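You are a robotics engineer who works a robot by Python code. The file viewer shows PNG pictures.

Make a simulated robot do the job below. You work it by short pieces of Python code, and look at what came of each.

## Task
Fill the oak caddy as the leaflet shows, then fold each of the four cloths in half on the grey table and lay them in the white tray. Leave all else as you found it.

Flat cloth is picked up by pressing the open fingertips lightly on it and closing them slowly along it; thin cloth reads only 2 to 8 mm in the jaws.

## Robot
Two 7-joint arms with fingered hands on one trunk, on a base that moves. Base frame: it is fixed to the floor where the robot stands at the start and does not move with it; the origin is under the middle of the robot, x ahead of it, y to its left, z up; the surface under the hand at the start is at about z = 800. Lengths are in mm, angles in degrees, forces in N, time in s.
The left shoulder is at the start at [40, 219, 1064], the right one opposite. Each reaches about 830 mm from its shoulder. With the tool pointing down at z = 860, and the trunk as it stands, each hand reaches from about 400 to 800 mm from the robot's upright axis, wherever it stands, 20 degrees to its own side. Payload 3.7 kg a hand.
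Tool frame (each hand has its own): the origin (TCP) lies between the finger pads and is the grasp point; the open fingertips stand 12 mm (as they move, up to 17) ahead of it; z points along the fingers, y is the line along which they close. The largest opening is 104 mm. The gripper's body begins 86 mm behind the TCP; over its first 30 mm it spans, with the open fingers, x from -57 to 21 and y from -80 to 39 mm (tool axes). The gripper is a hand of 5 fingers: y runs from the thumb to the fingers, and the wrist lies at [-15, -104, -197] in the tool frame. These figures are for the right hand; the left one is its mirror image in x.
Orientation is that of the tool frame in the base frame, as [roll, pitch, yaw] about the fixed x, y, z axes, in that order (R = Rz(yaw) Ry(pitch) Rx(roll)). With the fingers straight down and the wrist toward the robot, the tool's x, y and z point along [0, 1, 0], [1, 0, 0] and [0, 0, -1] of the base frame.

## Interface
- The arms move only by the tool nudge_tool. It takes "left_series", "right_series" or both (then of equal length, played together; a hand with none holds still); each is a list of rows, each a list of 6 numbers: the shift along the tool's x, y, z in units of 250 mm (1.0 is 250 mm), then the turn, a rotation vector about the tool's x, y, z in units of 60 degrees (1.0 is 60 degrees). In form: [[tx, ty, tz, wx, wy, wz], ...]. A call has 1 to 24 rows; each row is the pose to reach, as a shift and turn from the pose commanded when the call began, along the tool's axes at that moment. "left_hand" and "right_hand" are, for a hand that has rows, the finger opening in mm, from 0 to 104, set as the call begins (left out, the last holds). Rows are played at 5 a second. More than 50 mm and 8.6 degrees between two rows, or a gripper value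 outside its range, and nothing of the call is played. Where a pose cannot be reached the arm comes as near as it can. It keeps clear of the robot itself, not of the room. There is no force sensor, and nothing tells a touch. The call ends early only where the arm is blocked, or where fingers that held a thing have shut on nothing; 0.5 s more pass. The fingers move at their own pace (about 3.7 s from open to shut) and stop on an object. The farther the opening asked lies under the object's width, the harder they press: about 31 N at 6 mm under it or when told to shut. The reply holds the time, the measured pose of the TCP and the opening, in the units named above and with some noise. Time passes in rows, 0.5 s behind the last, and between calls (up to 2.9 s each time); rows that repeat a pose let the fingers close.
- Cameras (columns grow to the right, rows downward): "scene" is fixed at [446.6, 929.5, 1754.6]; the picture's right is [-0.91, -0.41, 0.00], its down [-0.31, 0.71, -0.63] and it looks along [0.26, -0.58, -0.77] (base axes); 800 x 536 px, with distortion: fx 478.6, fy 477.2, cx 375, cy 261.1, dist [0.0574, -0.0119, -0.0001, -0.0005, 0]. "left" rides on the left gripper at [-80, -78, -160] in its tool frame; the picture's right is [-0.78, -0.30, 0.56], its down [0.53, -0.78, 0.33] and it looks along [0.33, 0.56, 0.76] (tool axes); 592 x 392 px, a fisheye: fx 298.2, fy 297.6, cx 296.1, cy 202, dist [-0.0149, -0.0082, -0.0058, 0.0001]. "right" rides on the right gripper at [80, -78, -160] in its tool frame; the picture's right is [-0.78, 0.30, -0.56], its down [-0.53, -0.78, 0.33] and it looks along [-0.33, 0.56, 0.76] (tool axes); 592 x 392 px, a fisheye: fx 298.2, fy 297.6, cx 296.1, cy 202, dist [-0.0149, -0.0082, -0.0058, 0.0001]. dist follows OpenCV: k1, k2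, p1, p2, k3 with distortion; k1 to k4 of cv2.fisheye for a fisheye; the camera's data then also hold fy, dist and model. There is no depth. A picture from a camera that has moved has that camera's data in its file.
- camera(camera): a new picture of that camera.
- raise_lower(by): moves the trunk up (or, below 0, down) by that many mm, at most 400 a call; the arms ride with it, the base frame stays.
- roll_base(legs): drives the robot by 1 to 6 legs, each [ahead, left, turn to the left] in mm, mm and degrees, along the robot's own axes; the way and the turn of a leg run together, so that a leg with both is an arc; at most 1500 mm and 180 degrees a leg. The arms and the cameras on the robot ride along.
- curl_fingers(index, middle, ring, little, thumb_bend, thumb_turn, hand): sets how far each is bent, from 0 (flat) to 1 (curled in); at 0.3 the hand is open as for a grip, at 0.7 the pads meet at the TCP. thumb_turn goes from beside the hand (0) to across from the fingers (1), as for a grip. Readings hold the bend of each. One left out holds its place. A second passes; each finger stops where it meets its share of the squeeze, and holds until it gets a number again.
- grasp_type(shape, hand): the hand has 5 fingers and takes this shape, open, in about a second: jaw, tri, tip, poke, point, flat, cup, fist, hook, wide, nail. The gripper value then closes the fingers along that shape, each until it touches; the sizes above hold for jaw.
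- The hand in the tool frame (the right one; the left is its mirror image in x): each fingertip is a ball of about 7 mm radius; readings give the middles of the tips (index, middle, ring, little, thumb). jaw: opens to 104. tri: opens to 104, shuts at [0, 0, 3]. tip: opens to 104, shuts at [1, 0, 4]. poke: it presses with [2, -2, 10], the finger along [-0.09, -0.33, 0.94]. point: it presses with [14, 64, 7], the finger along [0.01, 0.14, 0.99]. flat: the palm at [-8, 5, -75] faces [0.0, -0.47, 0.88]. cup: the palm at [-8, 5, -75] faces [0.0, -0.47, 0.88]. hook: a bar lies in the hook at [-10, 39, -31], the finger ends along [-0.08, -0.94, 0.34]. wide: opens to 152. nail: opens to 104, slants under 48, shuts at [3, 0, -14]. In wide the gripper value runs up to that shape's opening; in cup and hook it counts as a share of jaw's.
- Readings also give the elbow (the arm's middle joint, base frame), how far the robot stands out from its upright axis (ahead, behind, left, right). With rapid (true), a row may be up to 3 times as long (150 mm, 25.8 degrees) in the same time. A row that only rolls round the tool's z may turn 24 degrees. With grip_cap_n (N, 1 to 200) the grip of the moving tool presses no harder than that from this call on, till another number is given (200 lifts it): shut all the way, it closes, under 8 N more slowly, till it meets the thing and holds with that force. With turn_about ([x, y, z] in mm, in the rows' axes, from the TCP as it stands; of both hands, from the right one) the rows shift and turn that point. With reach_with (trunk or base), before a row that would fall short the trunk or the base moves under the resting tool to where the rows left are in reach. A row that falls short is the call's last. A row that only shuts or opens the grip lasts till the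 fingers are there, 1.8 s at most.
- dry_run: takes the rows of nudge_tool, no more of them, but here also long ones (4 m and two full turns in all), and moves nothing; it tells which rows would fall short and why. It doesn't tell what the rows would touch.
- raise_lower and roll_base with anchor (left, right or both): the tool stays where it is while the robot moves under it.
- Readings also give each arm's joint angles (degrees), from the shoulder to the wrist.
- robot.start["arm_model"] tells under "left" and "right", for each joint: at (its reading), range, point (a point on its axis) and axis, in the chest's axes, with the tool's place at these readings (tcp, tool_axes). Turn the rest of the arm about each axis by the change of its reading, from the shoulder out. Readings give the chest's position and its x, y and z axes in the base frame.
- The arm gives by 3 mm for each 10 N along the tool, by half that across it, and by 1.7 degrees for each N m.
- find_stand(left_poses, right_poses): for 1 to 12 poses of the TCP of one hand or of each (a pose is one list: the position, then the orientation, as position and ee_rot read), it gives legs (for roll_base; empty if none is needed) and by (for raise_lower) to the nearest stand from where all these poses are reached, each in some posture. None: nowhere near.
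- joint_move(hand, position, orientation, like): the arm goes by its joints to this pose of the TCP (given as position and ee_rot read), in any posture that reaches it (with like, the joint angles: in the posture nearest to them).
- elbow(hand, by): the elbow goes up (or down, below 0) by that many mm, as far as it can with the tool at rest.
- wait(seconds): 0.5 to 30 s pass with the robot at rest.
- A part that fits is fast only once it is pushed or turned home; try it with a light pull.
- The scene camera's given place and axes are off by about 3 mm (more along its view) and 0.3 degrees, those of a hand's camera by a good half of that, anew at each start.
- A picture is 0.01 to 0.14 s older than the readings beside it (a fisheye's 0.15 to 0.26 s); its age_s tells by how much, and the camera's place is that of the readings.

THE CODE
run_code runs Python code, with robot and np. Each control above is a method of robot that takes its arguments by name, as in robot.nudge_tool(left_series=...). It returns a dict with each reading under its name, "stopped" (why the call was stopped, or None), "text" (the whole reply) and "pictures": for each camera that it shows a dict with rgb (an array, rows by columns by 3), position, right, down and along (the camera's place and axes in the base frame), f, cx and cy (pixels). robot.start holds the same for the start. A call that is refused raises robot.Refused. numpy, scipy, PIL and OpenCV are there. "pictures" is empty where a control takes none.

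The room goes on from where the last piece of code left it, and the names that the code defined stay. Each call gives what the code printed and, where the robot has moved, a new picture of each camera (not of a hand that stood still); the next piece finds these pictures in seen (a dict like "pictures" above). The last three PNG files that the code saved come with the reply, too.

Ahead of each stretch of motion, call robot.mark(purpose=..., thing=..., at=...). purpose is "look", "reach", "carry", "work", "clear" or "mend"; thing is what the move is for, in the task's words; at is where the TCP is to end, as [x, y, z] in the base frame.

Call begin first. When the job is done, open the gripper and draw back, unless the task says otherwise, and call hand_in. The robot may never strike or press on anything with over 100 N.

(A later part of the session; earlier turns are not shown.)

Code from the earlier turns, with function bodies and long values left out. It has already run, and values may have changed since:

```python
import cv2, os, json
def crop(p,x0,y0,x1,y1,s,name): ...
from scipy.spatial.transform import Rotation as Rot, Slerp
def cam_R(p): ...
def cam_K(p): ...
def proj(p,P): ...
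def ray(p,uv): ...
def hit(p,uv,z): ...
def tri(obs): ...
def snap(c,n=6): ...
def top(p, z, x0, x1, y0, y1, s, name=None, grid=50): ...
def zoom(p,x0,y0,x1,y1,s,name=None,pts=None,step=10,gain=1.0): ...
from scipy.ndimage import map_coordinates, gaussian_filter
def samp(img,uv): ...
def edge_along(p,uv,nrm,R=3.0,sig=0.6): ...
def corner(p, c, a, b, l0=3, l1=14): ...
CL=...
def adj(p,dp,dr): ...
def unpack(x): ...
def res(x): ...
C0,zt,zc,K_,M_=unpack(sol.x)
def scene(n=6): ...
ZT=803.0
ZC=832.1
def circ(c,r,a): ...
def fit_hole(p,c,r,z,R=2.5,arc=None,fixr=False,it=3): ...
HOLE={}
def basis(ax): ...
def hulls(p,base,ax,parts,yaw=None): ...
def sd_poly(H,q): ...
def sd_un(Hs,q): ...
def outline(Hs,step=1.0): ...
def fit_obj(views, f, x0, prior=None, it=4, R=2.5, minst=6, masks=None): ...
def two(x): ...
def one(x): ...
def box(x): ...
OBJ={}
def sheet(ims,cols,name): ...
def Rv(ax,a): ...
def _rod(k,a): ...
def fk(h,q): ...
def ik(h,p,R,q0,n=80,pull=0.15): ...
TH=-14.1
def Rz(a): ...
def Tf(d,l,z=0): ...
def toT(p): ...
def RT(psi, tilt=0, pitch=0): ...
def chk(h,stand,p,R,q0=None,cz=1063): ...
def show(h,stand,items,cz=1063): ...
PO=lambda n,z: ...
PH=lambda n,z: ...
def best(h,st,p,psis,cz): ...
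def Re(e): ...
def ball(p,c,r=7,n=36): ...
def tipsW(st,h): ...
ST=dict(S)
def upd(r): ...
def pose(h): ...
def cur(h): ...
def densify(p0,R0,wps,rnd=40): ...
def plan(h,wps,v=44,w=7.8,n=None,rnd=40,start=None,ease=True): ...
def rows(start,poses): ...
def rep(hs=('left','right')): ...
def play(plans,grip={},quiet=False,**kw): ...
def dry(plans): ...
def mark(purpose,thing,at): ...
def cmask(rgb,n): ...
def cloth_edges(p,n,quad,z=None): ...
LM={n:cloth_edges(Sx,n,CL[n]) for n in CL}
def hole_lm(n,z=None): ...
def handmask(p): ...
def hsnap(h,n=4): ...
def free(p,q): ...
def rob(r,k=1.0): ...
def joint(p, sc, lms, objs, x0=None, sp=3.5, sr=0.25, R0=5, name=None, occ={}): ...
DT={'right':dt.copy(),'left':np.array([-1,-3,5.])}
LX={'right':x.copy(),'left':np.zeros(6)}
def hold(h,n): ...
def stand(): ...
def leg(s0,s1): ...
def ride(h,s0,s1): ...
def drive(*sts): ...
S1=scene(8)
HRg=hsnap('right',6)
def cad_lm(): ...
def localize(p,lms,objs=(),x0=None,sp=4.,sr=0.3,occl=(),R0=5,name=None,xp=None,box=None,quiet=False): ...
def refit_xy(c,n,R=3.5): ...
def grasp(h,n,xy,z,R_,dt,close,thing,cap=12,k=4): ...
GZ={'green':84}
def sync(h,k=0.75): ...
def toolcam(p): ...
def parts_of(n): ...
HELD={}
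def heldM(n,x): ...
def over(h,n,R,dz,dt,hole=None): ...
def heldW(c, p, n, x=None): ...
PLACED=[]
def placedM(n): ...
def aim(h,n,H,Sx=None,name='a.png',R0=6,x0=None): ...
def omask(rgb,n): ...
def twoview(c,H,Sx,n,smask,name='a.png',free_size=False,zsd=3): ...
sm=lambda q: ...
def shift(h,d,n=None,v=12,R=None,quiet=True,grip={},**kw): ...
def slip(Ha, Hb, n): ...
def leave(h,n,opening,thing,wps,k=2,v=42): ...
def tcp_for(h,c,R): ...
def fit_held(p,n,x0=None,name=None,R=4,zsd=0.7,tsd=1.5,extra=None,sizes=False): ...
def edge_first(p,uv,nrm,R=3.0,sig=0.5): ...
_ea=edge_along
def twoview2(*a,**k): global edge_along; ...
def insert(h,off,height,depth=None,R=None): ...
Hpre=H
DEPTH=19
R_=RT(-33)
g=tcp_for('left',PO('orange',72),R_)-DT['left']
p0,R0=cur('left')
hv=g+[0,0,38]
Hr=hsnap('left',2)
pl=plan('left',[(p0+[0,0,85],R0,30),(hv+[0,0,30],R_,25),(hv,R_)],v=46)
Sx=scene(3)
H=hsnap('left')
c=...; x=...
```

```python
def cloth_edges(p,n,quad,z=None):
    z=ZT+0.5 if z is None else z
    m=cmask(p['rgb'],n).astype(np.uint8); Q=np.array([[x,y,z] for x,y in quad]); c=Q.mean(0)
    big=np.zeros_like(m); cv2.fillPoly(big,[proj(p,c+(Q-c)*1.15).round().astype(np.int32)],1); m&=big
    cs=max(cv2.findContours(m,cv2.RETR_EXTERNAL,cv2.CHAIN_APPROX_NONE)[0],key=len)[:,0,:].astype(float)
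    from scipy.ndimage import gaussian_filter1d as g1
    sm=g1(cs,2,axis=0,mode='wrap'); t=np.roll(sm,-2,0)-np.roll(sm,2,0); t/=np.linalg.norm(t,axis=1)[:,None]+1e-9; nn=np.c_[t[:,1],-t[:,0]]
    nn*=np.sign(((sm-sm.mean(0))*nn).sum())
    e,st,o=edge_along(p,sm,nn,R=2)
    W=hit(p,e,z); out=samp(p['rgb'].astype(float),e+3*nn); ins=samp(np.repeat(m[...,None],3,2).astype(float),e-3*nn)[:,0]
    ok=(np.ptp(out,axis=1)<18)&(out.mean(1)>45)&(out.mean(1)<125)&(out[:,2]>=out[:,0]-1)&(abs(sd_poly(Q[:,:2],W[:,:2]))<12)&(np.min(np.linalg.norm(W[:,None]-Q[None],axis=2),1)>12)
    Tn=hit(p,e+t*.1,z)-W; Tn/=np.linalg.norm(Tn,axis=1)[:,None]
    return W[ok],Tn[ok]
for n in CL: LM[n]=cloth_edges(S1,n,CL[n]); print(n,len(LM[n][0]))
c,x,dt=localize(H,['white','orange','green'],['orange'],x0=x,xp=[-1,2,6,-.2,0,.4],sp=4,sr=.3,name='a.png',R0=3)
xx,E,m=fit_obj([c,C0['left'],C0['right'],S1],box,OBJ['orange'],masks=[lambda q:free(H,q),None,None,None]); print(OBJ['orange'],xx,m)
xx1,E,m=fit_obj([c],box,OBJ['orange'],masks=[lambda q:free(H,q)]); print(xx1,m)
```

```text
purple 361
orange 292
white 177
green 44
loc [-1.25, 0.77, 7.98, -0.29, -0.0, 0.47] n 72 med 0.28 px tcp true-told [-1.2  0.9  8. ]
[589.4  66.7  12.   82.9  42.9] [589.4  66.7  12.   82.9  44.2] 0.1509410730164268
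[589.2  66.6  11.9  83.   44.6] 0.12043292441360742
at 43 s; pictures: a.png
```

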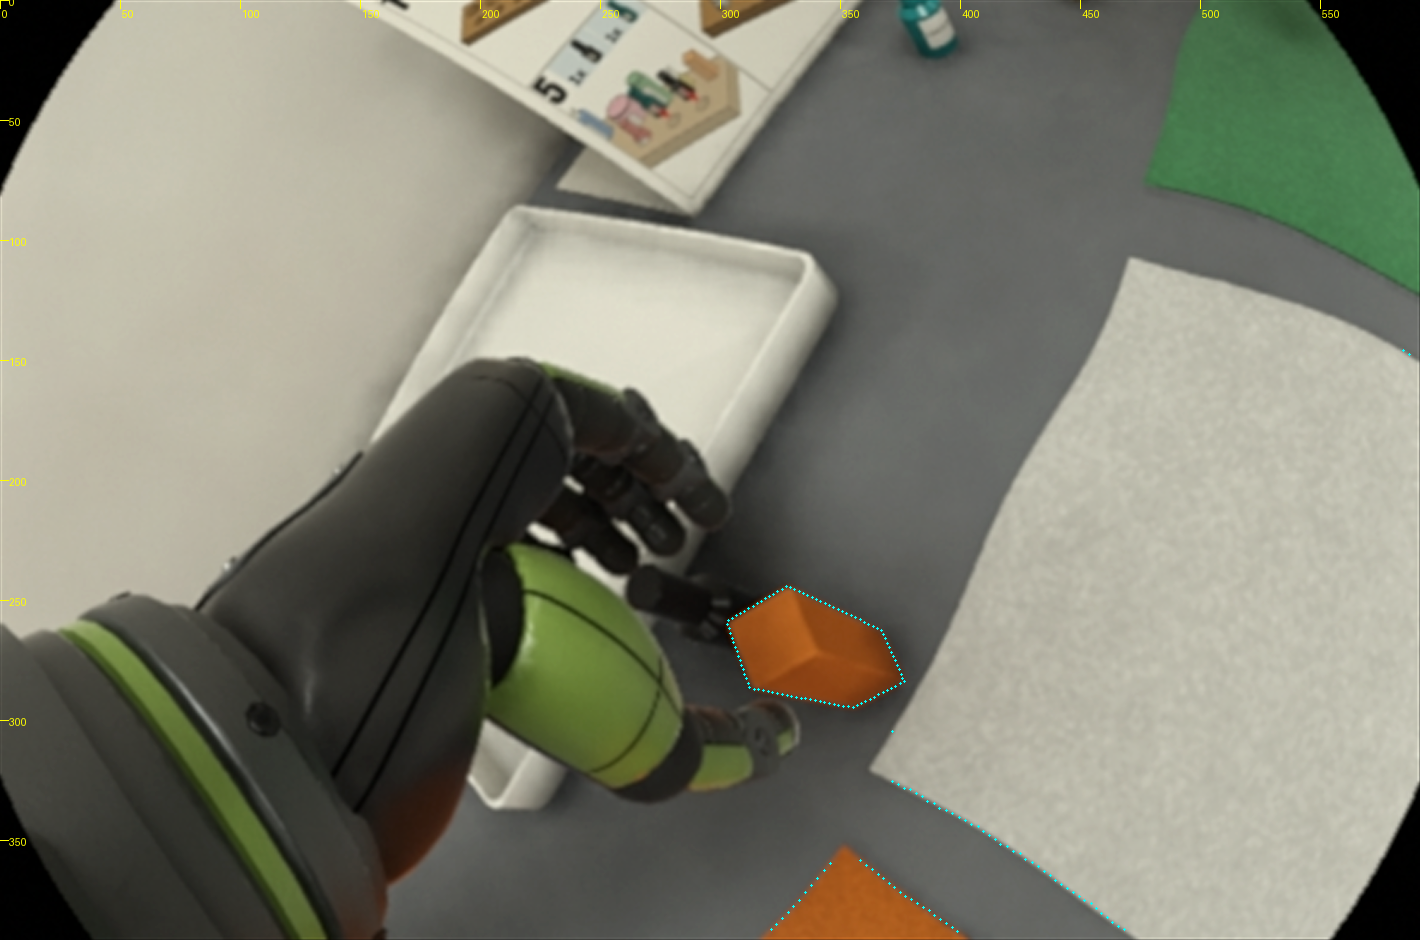

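```python
OBJ['orange']=np.array([589.3,66.6,12,83,44.4])
def grasp(h,n,xy,z,R_,dt,close,thing,cap=12,k=4,pre=None):
    g=tcp_for(h,np.r_[xy,ZT+z],R_)-dt; mark('reach',thing,g)
    p0=cur(h)[0]; wp=[(g,R_)]
    if np.linalg.norm((g-p0)[:2])>3.5: wp=[(np.r_[g[:2],p0[2]-10],R_,6)]+wp
    play({h:plan(h,wp,v=22)},{} if pre is None else {h:pre},quiet=True)
    play({h:hold(h,k)},{h:close},grip_cap_n=cap); print(ST[h+'_fingertips'])
    GZ[n]=z
R_=RT(-32)
grasp('left','orange',OBJ['orange'][:2],72,R_,dt,14,'orange shine block',pre=42)
Ha=hsnap('left',1); H=hsnap('left'); HELD['orange']=fit_held(H,'orange',x0=[3.5,2,72,0,0,0],name='a.png',tsd=3)
```

```text
t 45.5 rows 4
left T [553.5 205.4 867.7] W [586.9  64.4 867.7] psi -32.1 lean 0.1 grip 19.8 q [67, 20, -83, 105, 32, -88, 79]
[[-5.7, 17.1, 4.2], [11.1, 17.5, 4.0], [27.3, 10.6, -0.3], [43.0, 12.6, -11.9], [-0.3, -18.0, 2.5]]
held orange [1.89, 0.68, 72.16, 0.24, 1.82, 3.49] at tcp [2.2 3. ] med 0.06 n 173
at 46 s; pictures: scene, left, a.png
```

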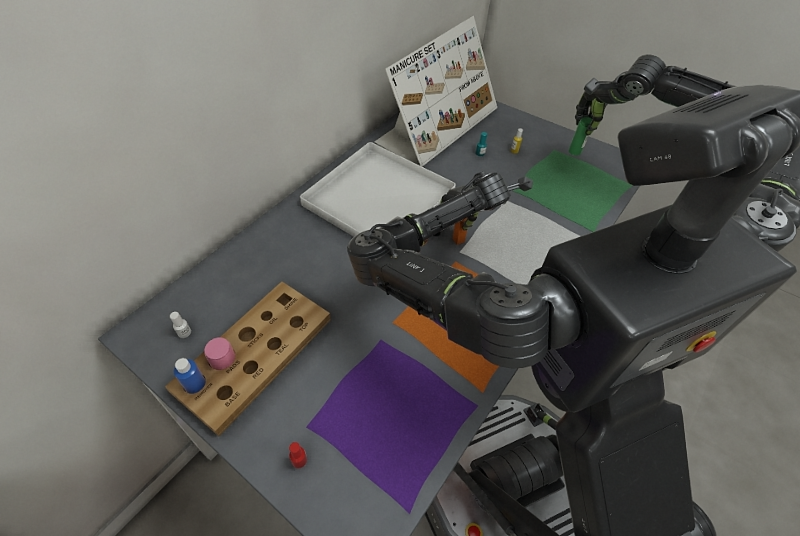

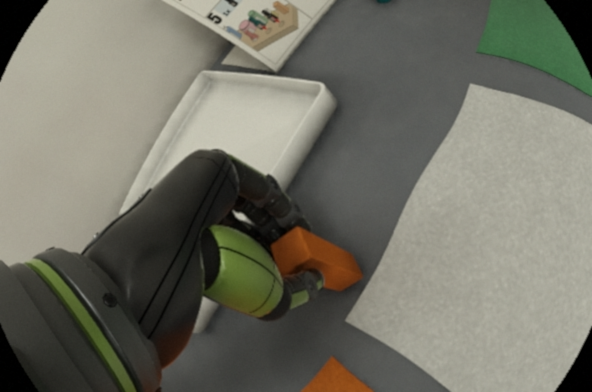

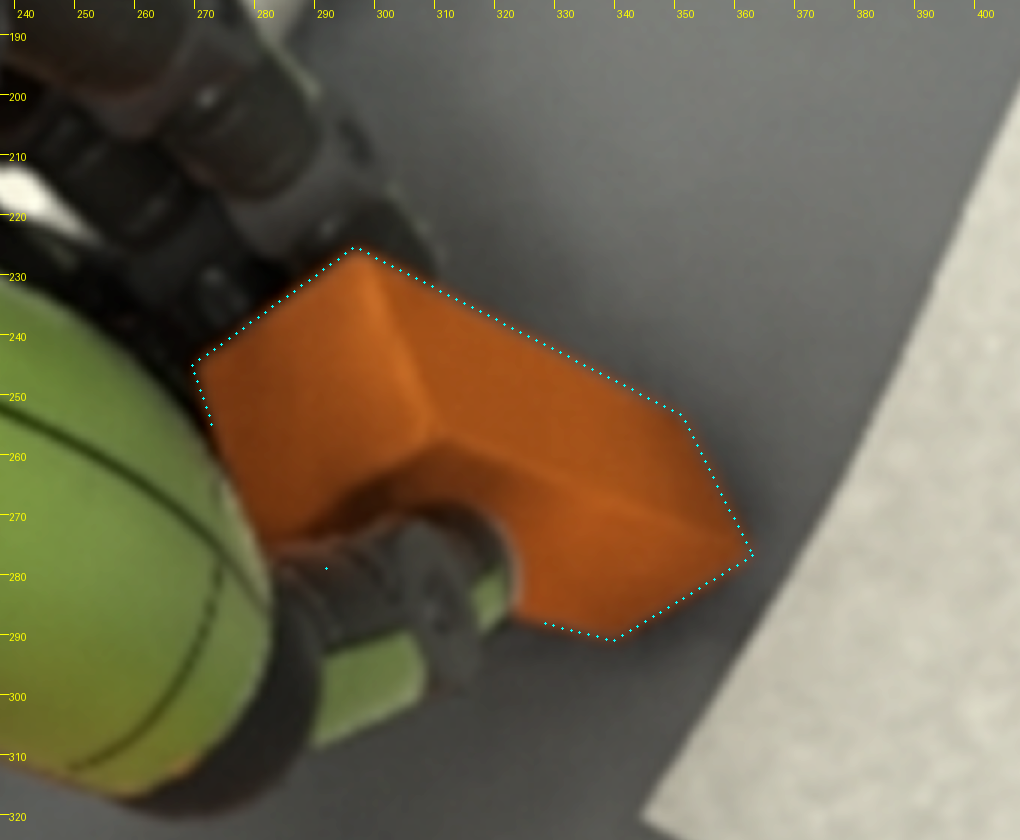

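```python
def upright(n,psi):
    b,ax,_,_=heldM(n,HELD[n]); ax=ax/np.linalg.norm(ax); v=np.cross(ax,[0,0,-1.])
    return RT(psi)@Rot.from_rotvec(v).as_matrix()
sync('left'); R_=upright('orange',-3.1); p0,R0=cur('left'); hv=over('left','orange',R_,8,np.array([-0.5,-3.3,7.0]))
mark('carry','orange shine block',hv-[0,0,27])
pl=plan('left',[(p0+[0,0,95],R0,30),(hv+[0,0,36],R_,30),(hv,R_)],v=42)
play({'left':pl})
LX['left']=np.array([0,-3,7.5,-.5,0,.5])
Hg=H; Ha=hsnap('left',1); Sx=scene(4); H=hsnap('left'); slip(Hg,H,'orange')
c,M,off=aim('left','orange',H,Sx)
```

```text
t 49.8 rows 16
left T [762.  642.1 903.7] W [895.5 437.1 903.7] psi -3.0 lean 1.8 grip 19.8 q [58, 87, -69, 109, 50, -56, 61]
slip px [0.2 0.7] score 0.91
loc [-1.57, -2.39, 5.36, -0.05, 0.03, 0.33] n 115 med 0.17 px tcp true-told [-2.  -1.9  5.3]
bottom off hole [-2.0, 2.03] height over top 4.6 axis deg [-0. -0.] yaw -103.35605704509199
at 50 s; pictures: scene, left, a.png
```

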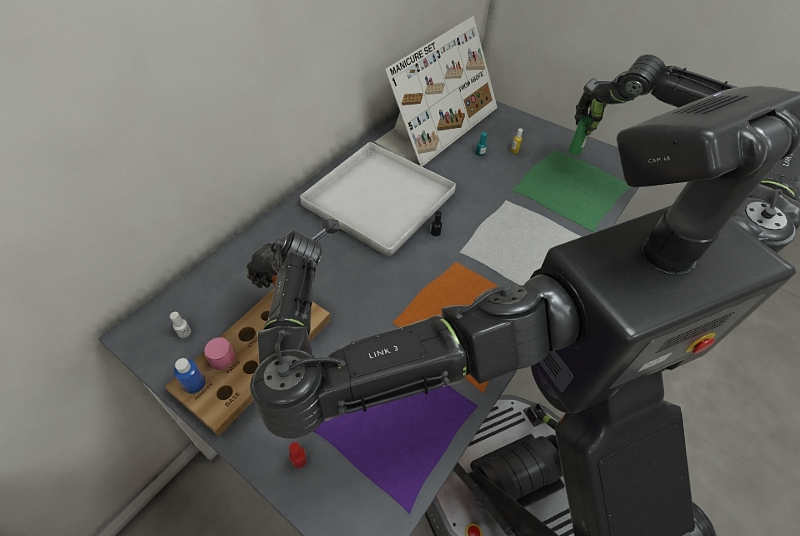

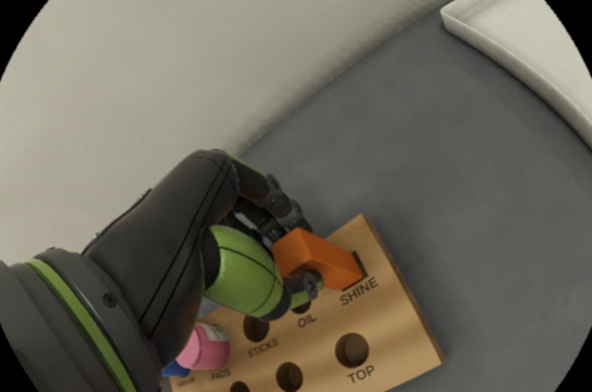

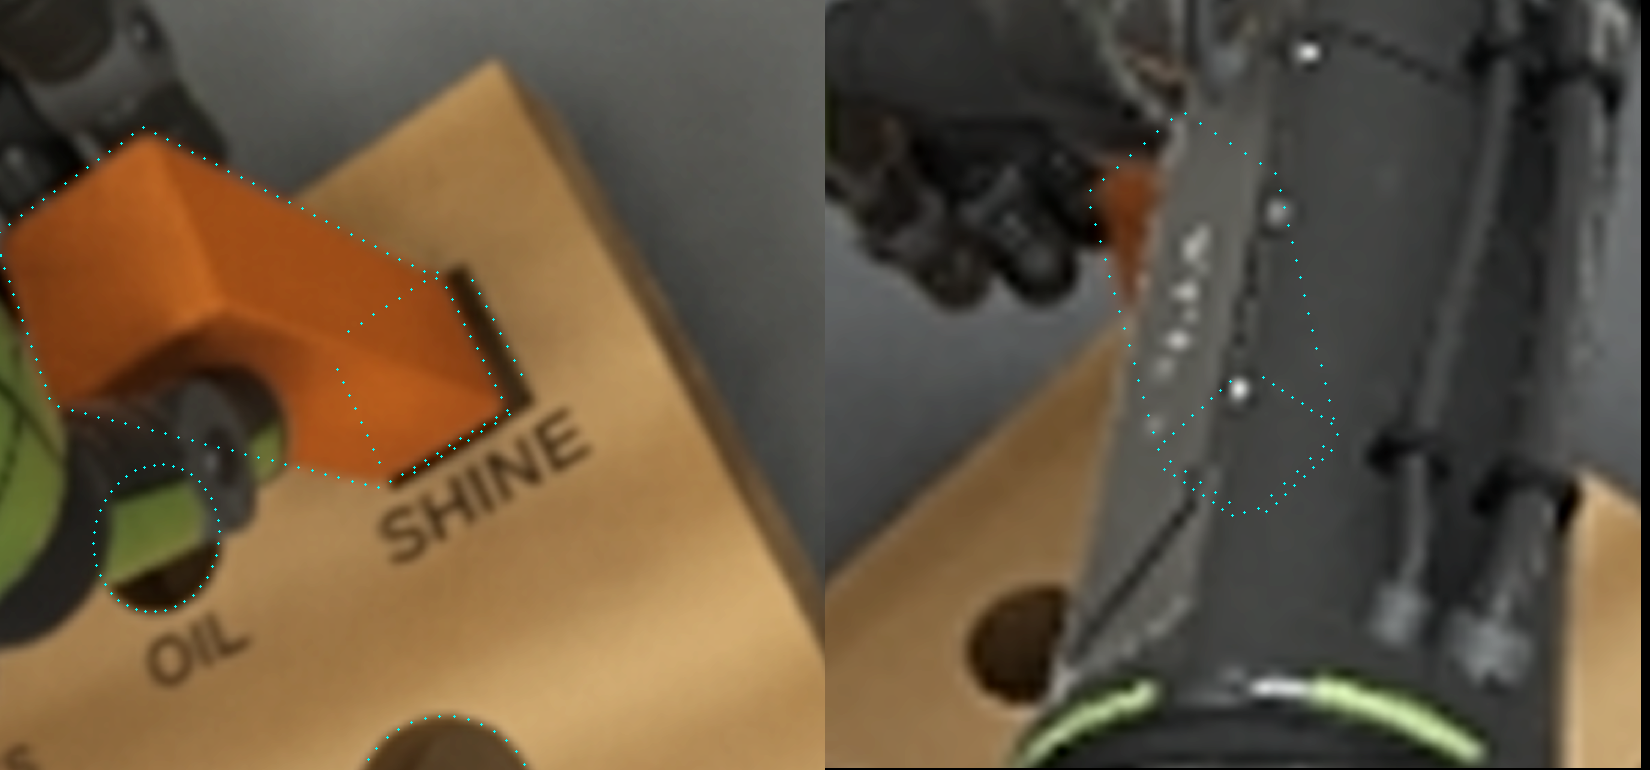

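```python
def fit_held2(*a,**k):
    global edge_along
    edge_along=edge_first
    try: return fit_held(*a,**k)
    finally: edge_along=_ea
HELD['orange']=fit_held2(H,'orange',name='b.png',tsd=3,R=2.5)
c,M,off=aim('left','orange',H,None,R0=3)
# the square hole's visible rim
u,v=proj(c,np.r_[HOLE['orange'][0],ZC])[0]
ctr=np.r_[HOLE['orange'][0],ZC]; Rh=Rz(-13.2)
for nm,ax,s in(('near',0,-1),('right',1,-1)):
    P=[]
    for t in np.linspace(-9,9,10):
        q=np.zeros(3); q[ax]=s*13.9; q[1-ax]=t; P.append(ctr+Rh@q)
    uv=proj(c,P); d=np.zeros(3); d[ax]=s; nn=proj(c,np.array(P)+Rh@d*.2)-uv; nn/=np.linalg.norm(nn,axis=1)[:,None]
    img=gaussian_filter(H['rgb'].astype(float),(.5,.5,0)); t=np.arange(-4,4,.125); pr=samp(img,uv[:,None]+t[None,:,None]*nn[:,None])[...,1]
    k=np.argmax(pr[:,8:]-pr[:,:-8],1); W=(hit(c,uv+t[k+4][:,None]*nn,ZC)-ctr)@Rh; print(nm,W[:,ax])
top(c,ZC,865,935,400,470,12,'c.png',grid=10)
```

```text
held orange [1.79, 1.28, 72.08, 0.33, 0.92, 2.59] at tcp [2.2 2.4] med 0.04 n 169
loc [-1.57, -2.39, 5.36, -0.05, 0.03, 0.33] n 115 med 0.17 px tcp true-told [-2.  -1.9  5.3]
bottom off hole [-1.46, 1.76] height over top 4.7 axis deg [-0.8  0.3] yaw -104.26224872559744
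near [-14.5 -14.4 -14.6 -14.7 -14.7 -14.5 -14.4 -14.2 -14.1 -14.4]
right [-13.6 -13.6 -13.7 -13.6 -13.6 -13.6 -13.6 -13.5 -13.6 -13.5]
at 50 s; pictures: b.png, a.png, c.png
```

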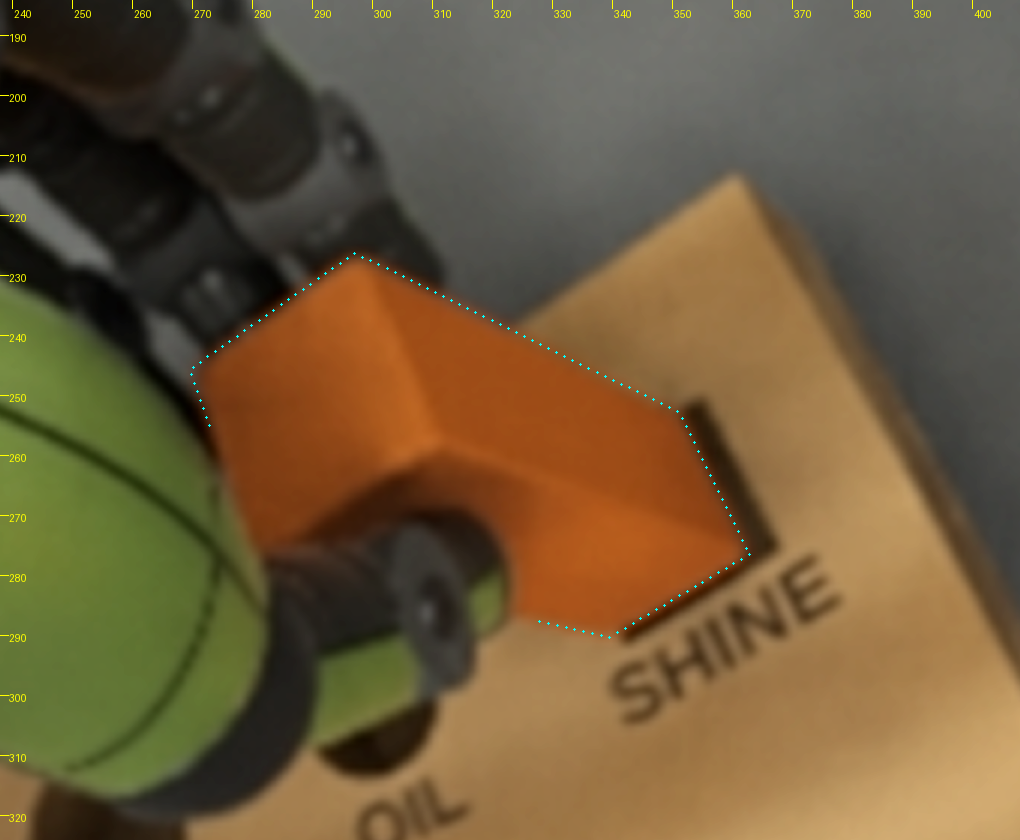

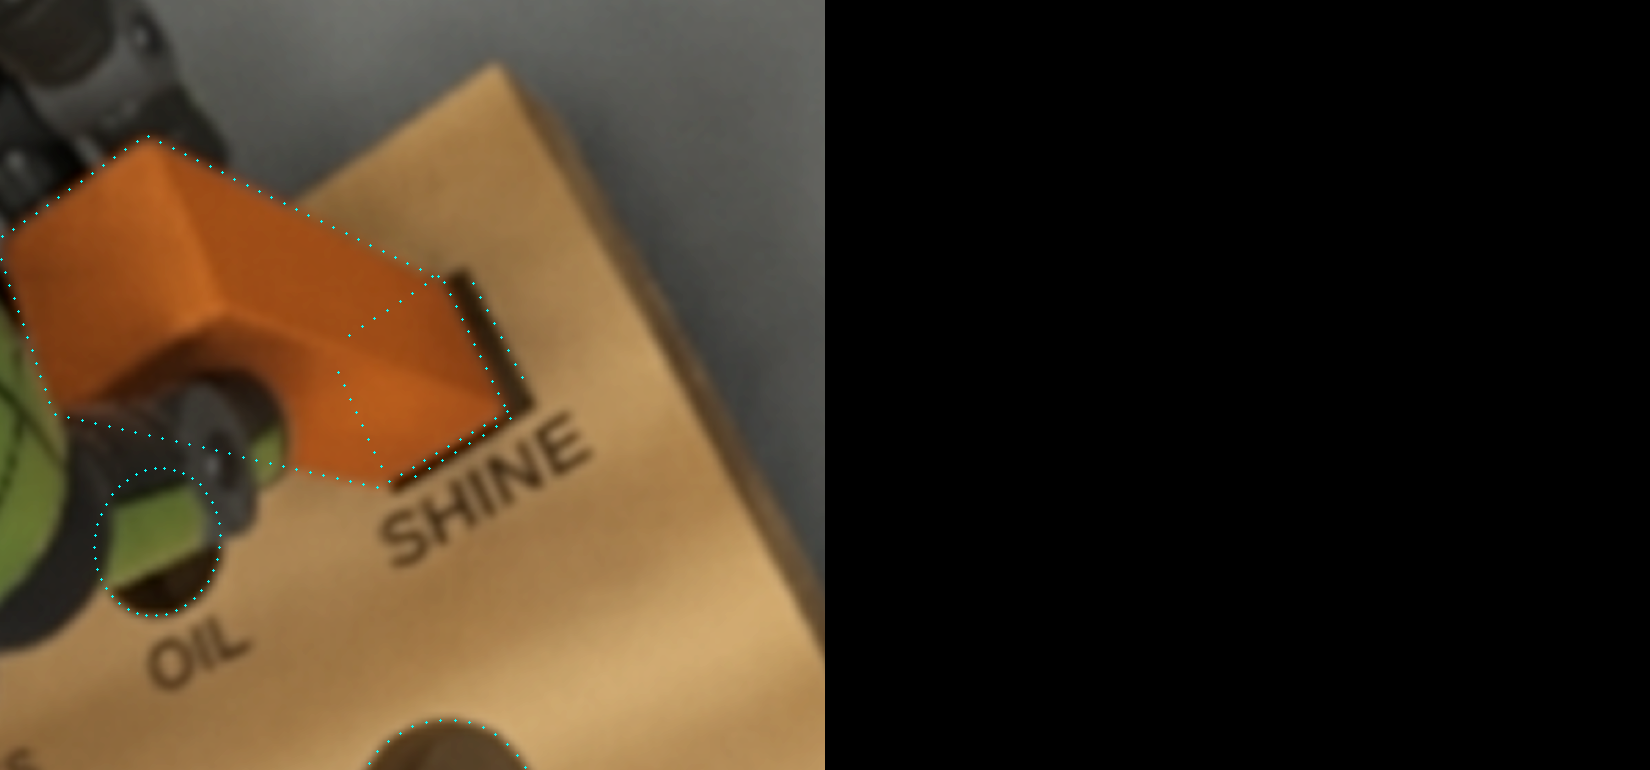

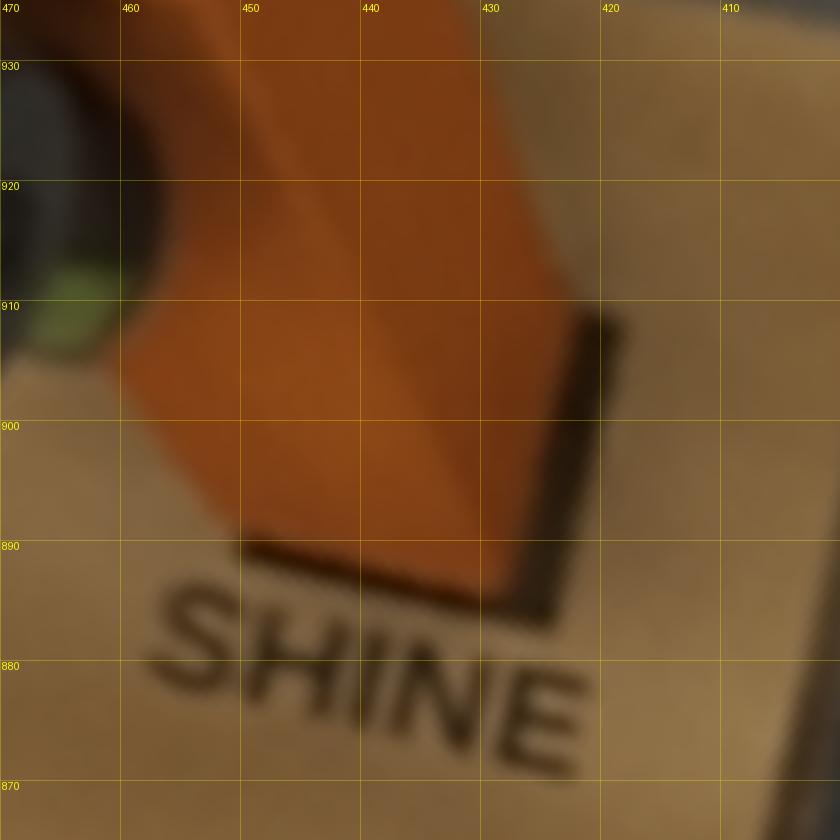

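```python
Hpre=H
insert('left',[-1.1,1.55],4.7,19,R=Rz(1.1)@cur('left')[1])
Ha=hsnap('left',1); H=hsnap('left')
c,M,off=aim('left','orange',H,None,R0=3); slip(Hpre,H,'orange'); print(pose('left')[0]-cur('left')[0])
```

```text
t 51.5 rows 7
left T [763.5 640.8 880.3] W [896.6 435.5 880.3] psi -2.0 lean 1.8 grip 19.8 q [55, 86, -71, 108, 47, -54, 65]
loc [-2.04, -3.24, 6.23, 0.02, -0.09, 0.4] n 113 med 0.15 px tcp true-told [-2.2 -2.5  6.4]
bottom off hole [-0.49, -0.02] height over top -17.7 axis deg [-0.9  0.2] yaw -103.19975209425445
slip px [0.1 0.3] score 1.00
[-0.7  1.1 -1.2]
at 52 s; pictures: scene, left, a.png
```

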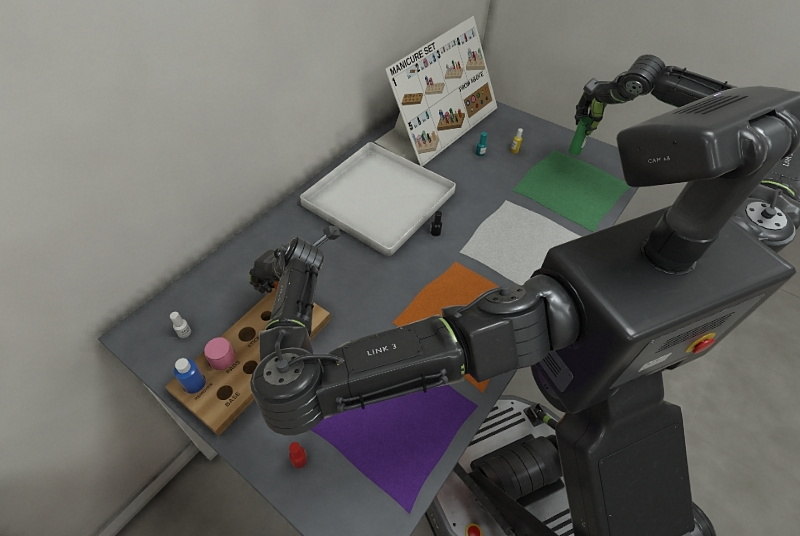

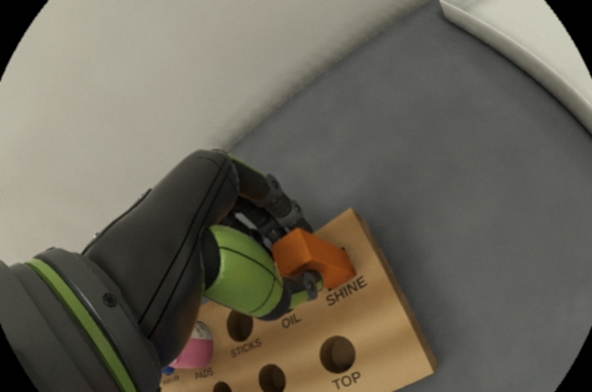

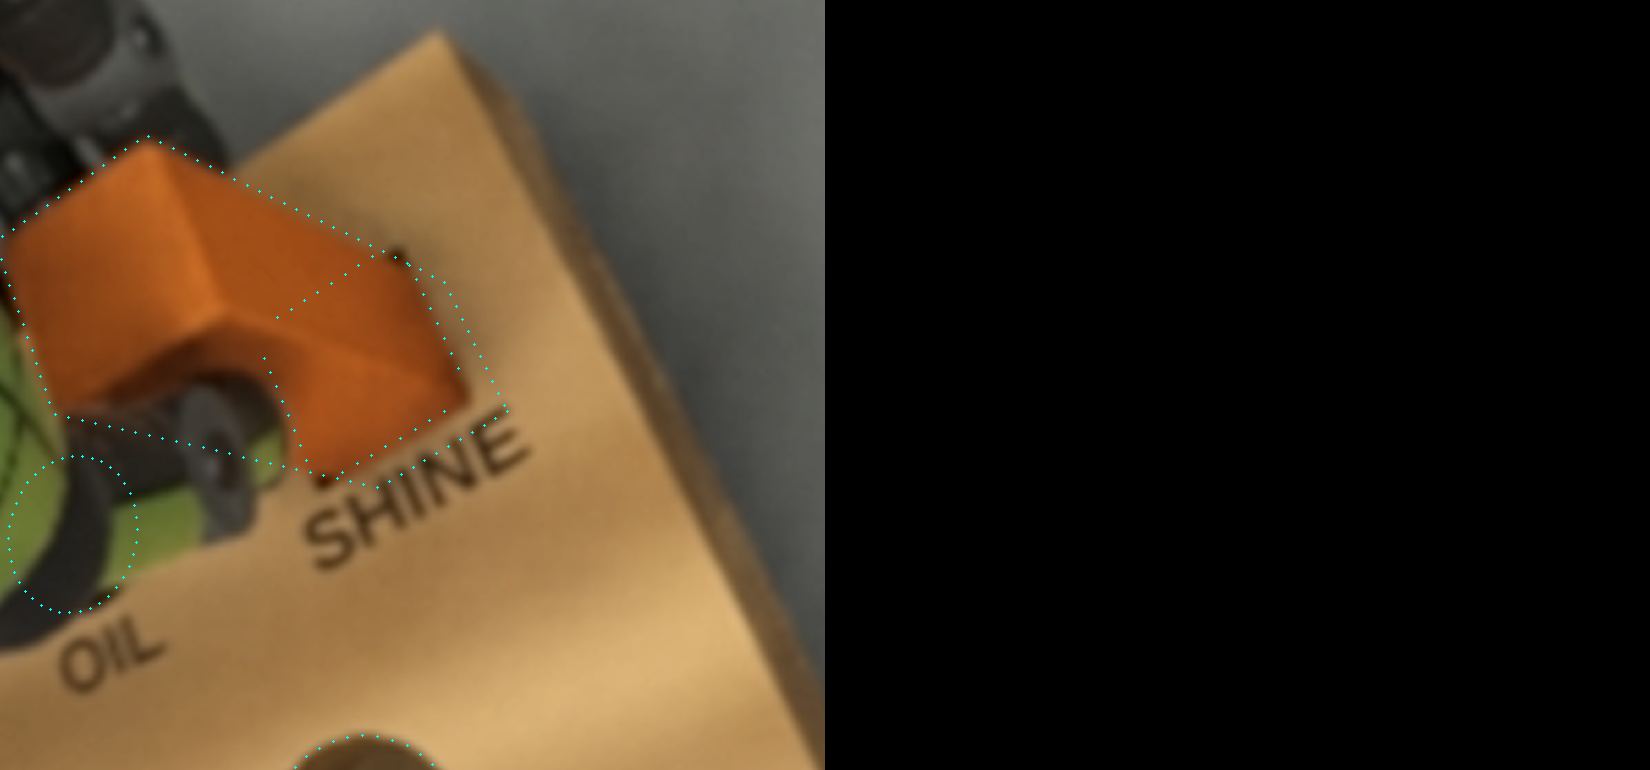

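```python
PLACED.append('orange'); HOLE['orange']=(np.array([898.8,434.1]),13.7); LM['h_orange']=hole_lm('orange')
C_=(130,510,30); B_=(130,80,-25)
show('right',C_,[('greenH',PH('green',94),25),('tealH',PH('teal',70),-20)],1166)
for B in[(130,80,-25),(130,40,-20),(130,110,-30)]:
    print(B); show('left',B,[('yellow',PO('yellow',62),-45),('yellow',PO('yellow',62),-60)],1166); show('right',B,[('teal',PO('teal',62),0),('teal',PO('teal',62),-15)],1166)
def robpose(x,y,z,psi,st=None):
    st=stand() if st is None else st
    return Tf(st[0],st[1],z)+Rz(TH+st[2])@[x,y,0],RT(st[2]+psi)
p0,R0=cur('left'); q,Rq=robpose(480,300,1000,10)
mark('clear','orange shine block',q)
play({'left':hold('left',2)},{'left':40},quiet=True)
Hr=hsnap('left',2); slip(H,Hr,'orange')
play({'left':plan('left',[(p0+[0,0,75],R0,35),(q,Rq)],v=44)})
Sx=scene(3); zoom(Sx,150,200,350,440,4,'b.png',gain=1.3)
print(toT(ride('left',stand(),C_)),toT(ride('right',stand(),C_)))
```

```text
greenH     25 err 0 0 mg 40 [ 81.  18. -88.  61.  52. -63.  58.] elb [ 576.  424. 1120.]
  tealH      -20 err 0 0 mg 24 [  85.    8. -100.   64.   55.  -90.  110.] elb [ 559.  474. 1133.]
(130, 80, -25)
  yellow     -45 err 0 0 mg 29 [ 71.   7. -82.  75.  42. -66.  53.] elb [ 539.  153. 1068.]
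  yellow     -60 err 0 0 mg 32 [ 70.  10. -80.  74.  51. -59.  33.] elb [ 542.  165. 1064.]
  teal       0 err 0 0 mg 32 [ 77.  10. -88.  67.  55. -54.  41.] elb [ 335. -299. 1095.]
  teal       -15 err 0 0 mg 29 [ 77.   7. -90.  67.  47. -62.  60.] elb [ 344. -286. 1098.]
(130, 40, -20)
  yellow     -45 err 0 0 mg 30 [ 71.   8. -83.  80.  43. -66.  51.] elb [ 532.  153. 1065.]
  yellow     -60 err 0 0 mg 32 [ 70.  10. -80.  78.  52. -59.  30.] elb [ 533.  164. 1061.]
  teal       0 err 0 0 mg 35 [ 77.  13. -89.  74.  51. -58.  50.] elb [ 359. -336. 1096.]
  teal       -15 err 0 0 mg 32 [ 78.  10. -92.  73.  45. -66.  68.] elb [ 369. -320. 1100.]
(130, 110, -30)
  yellow     -45 err 0 0 mg 31 [ 71.   9. -81.  73.  42. -66.  55.] elb [ 548.  154. 1069.]
  yellow     -60 err 0 0 mg 33 [ 70.  11. -79.  72.  50. -59.  35.] elb [ 552.  166. 1065.]
  teal       0 err 0 0 mg 27 [ 77.   5. -87.  59.  60. -51.  31.] elb [ 318. -261. 1094.]
  teal       -15 err 0 0 mg 25 [ 77.   3. -89.  60.  50. -58.  52.] elb [ 325. -250. 1097.]
slip px [4.6 0.1] score 0.88
t 55.5 rows 8
left T [697.4 465.5 999. ] W [789.8 281.6 999. ] psi -18.9 lean 0.1 grip 40.2 q [73, 67, -64, 119, 58, -84, 59]
[ 395.2 1009.2  999. ] [826.2 447.4 989.6]
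at 56 s; pictures: scene, left, b.png
```

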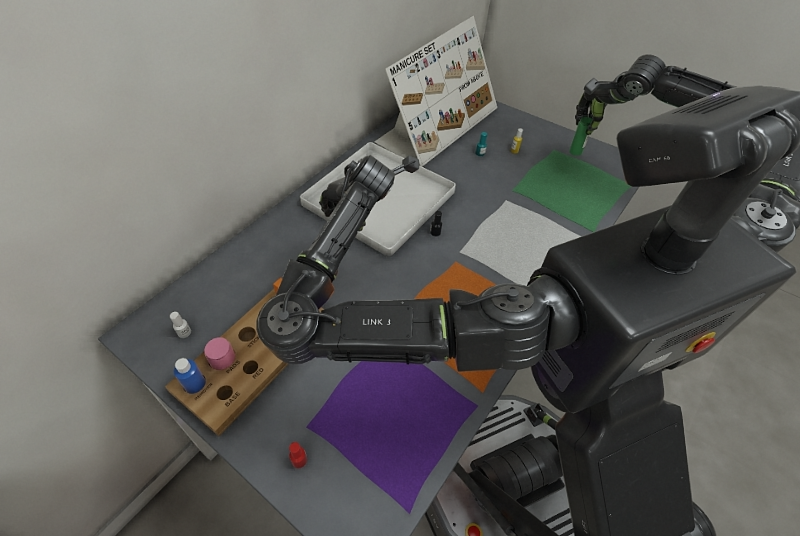

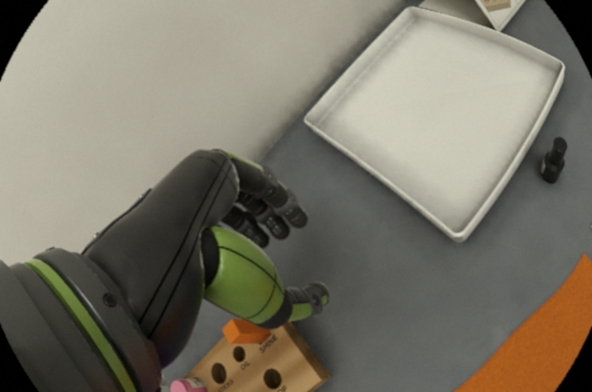

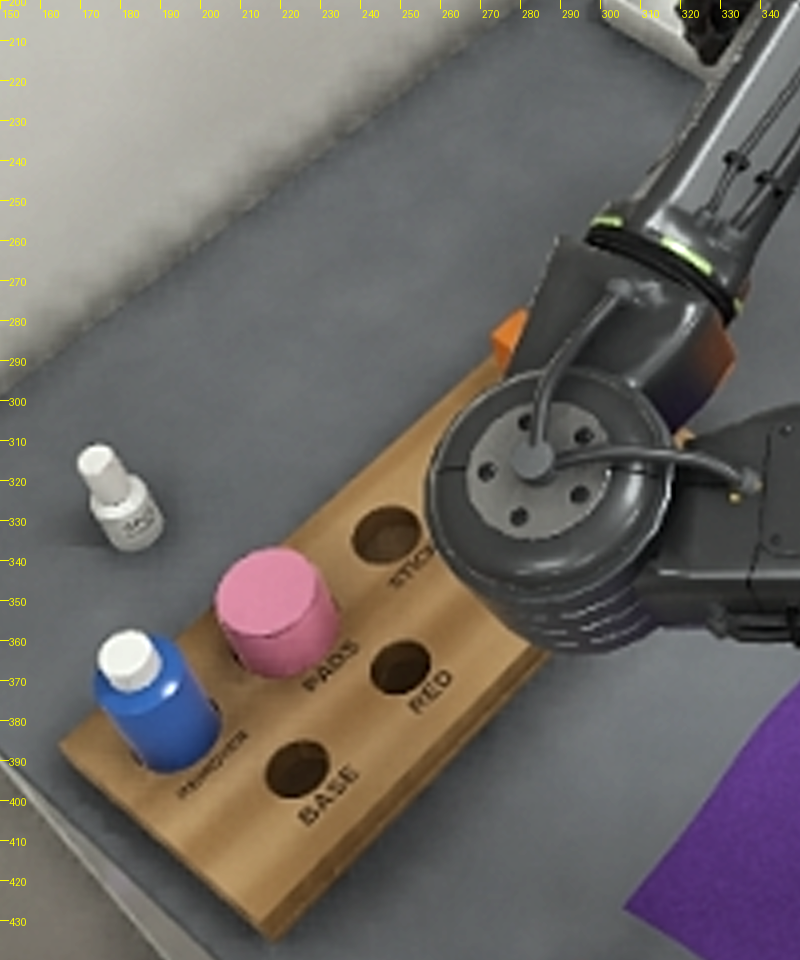

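```python
mark('carry','green sticks tube',ride('right',stand(),C_))
r=drive(C_)
Ha=hsnap('right',1); Sx=scene(4); H=hsnap('right')
OBJ['green'][2:]=[17.5,86,15.6,100.4]; GZ['green']=84.5
HELD['green']=fit_held(HRg,'green',x0=[-2.5,-1,84.5,0,0],sizes=True,tsd=1.5)
HELD['green']=fit_held(H,'green',name='b.png',tsd=1.5)
c,x,dt=localize(H,['caddy']+['h_'+k for k in HOLE if k not in PLACED],['white'],x0=[0,0,-2,0,0,0],occl=[lambda c:heldW(c,H,'green')]+[placedM(k) for k in PLACED],R0=9,name='a.png',sp=6,sr=.5)
```

```text
t 58.6 stopped None stand [129.1 512.   29.6] chest [252.7, 467.1, 1166.3]
left T [ 398.5 1011.8  998.9] W [633.  884.2 998.9] psi 39.9 lean 0.1 grip 40.2 q [73, 67, -64, 119, 57, -83, 59]
right T [828.9 449.2 989.5] W [913.4 233.7 989.5] psi 15.9 lean 0.1 grip 28.2 q [95, 65, -93, 89, 67, -63, 44]
held green [-2.99, 0.85, 84.8, 1.24, 0.63, 86.82, 15.32, 99.88] at tcp [-1.2  1.8] med 0.09 n 186
held green [-2.28, 1.1, 84.28, 0.86, 0.56] at tcp [-1.   1.9] med 0.07 n 185
loc [-1.73, 3.65, -1.68, -0.02, 0.37, 0.04] n 127 med 0.10 px tcp true-told [-2.7  3.7 -2.2]
at 59 s; pictures: scene, right, left, b.png, a.png
```

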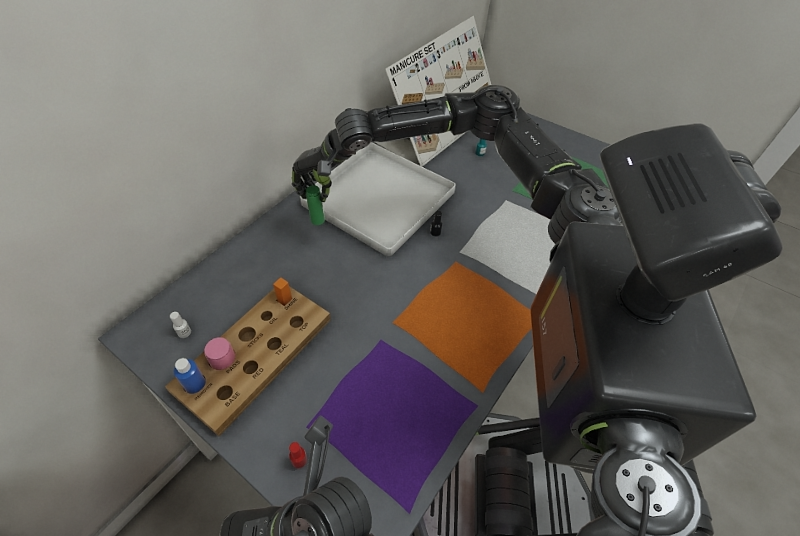

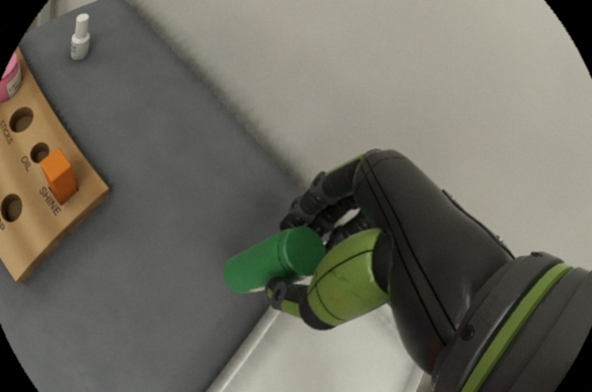

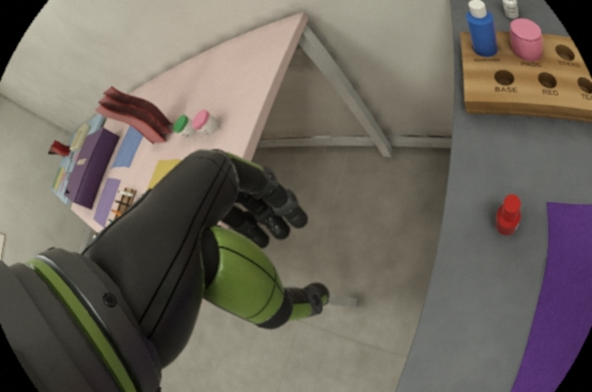

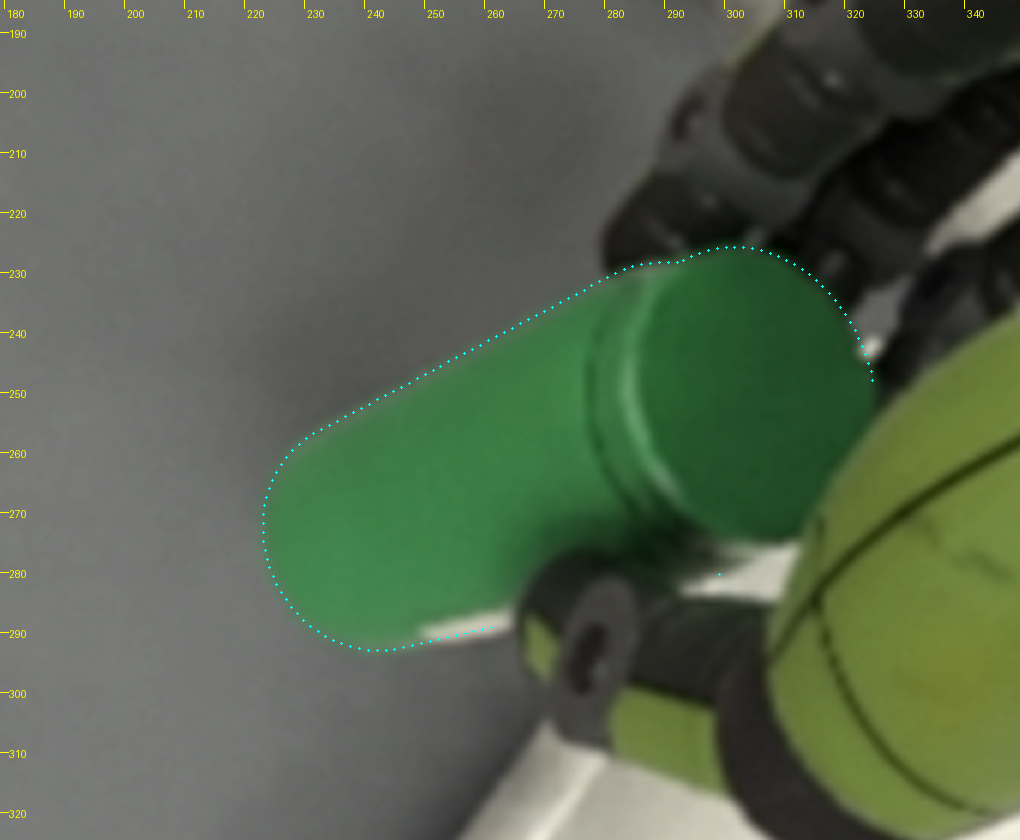

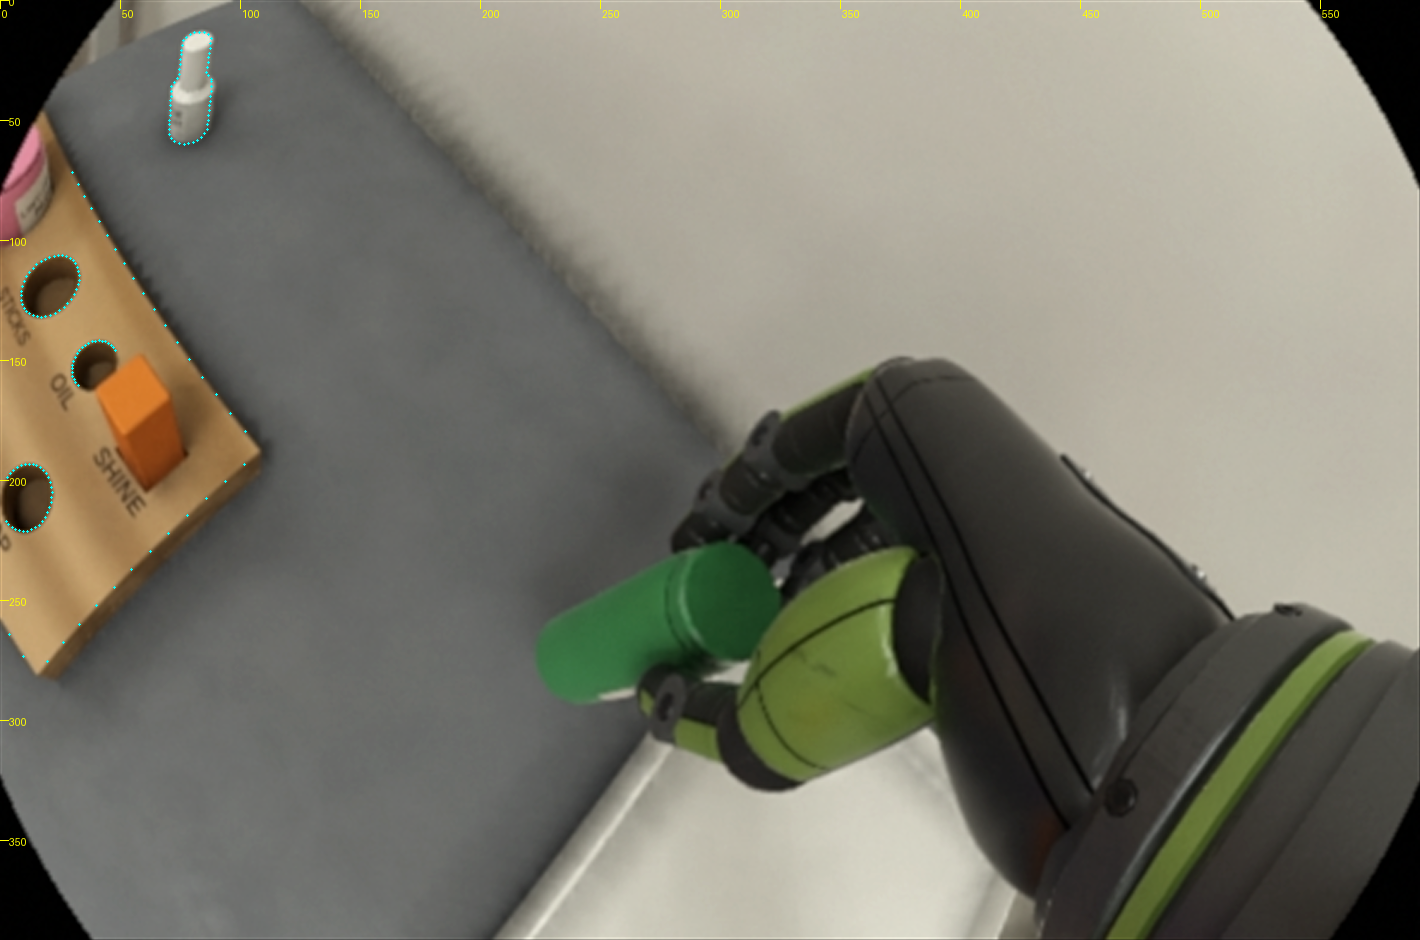

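```python
DT['right']=dt.copy(); LX['right']=x.copy(); Hg=H
R_=RT(22); p0,R0=cur('right'); hv=over('right','green',R_,7,DT['right'])
mark('carry','green sticks tube',hv-[0,0,26])
pl=plan('right',[(np.r_[(p0*.6+hv*.4)[:2],1008],RT(18),60),(np.r_[hv[:2],1008],R_,35),(hv,R_)],v=40)
print([ (int(np.linalg.norm(p[:2]-HOLE['orange'][0])),int(p[2]-86)) for p,R in pl])
play({'right':pl})
Ha=hsnap('right',1); Sx=scene(5); H=hsnap('right'); slip(Hg,H,'green')
c,M,off=aim('right','green',H,Sx)
u,v=proj(Sx,M[0]+M[1]*55)[0]
x2,off2=twoview2(c,H,Sx,'green',lambda q:(q[:,1]>v)&(sd_un(hulls(Sx,*placedM('pink')),q)>1),name='b.png')
```

```text
[(182, 906), (143, 912), (105, 917), (66, 920), (32, 921), (28, 922), (61, 922), (98, 918), (114, 885), (114, 851), (114, 839)]
t 61.9 rows 11
right T [766.6 754.8 926.3] W [927.4 545.3 926.3] psi 21.8 lean 0.1 grip 27.3 q [88, 19, -95, 65, 58, -64, 63]
slip px [-0.6  0.4] score 0.92
loc [-1.5, 0.52, -1.22, -0.03, 0.19, 0.1] n 214 med 0.09 px tcp true-told [-1.9  0.6 -1.5]
bottom off hole [1.37, -4.25] height over top 8.3 axis deg [0.6 1.1] yaw None
two-view: off [0.8, -2.4] height 12.9 rest [-1.7  1.5] n [185, 52] med 0.20 in tool [-0.4  0.8 79.7]
at 62 s; pictures: scene, right, a.png, b.png
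```

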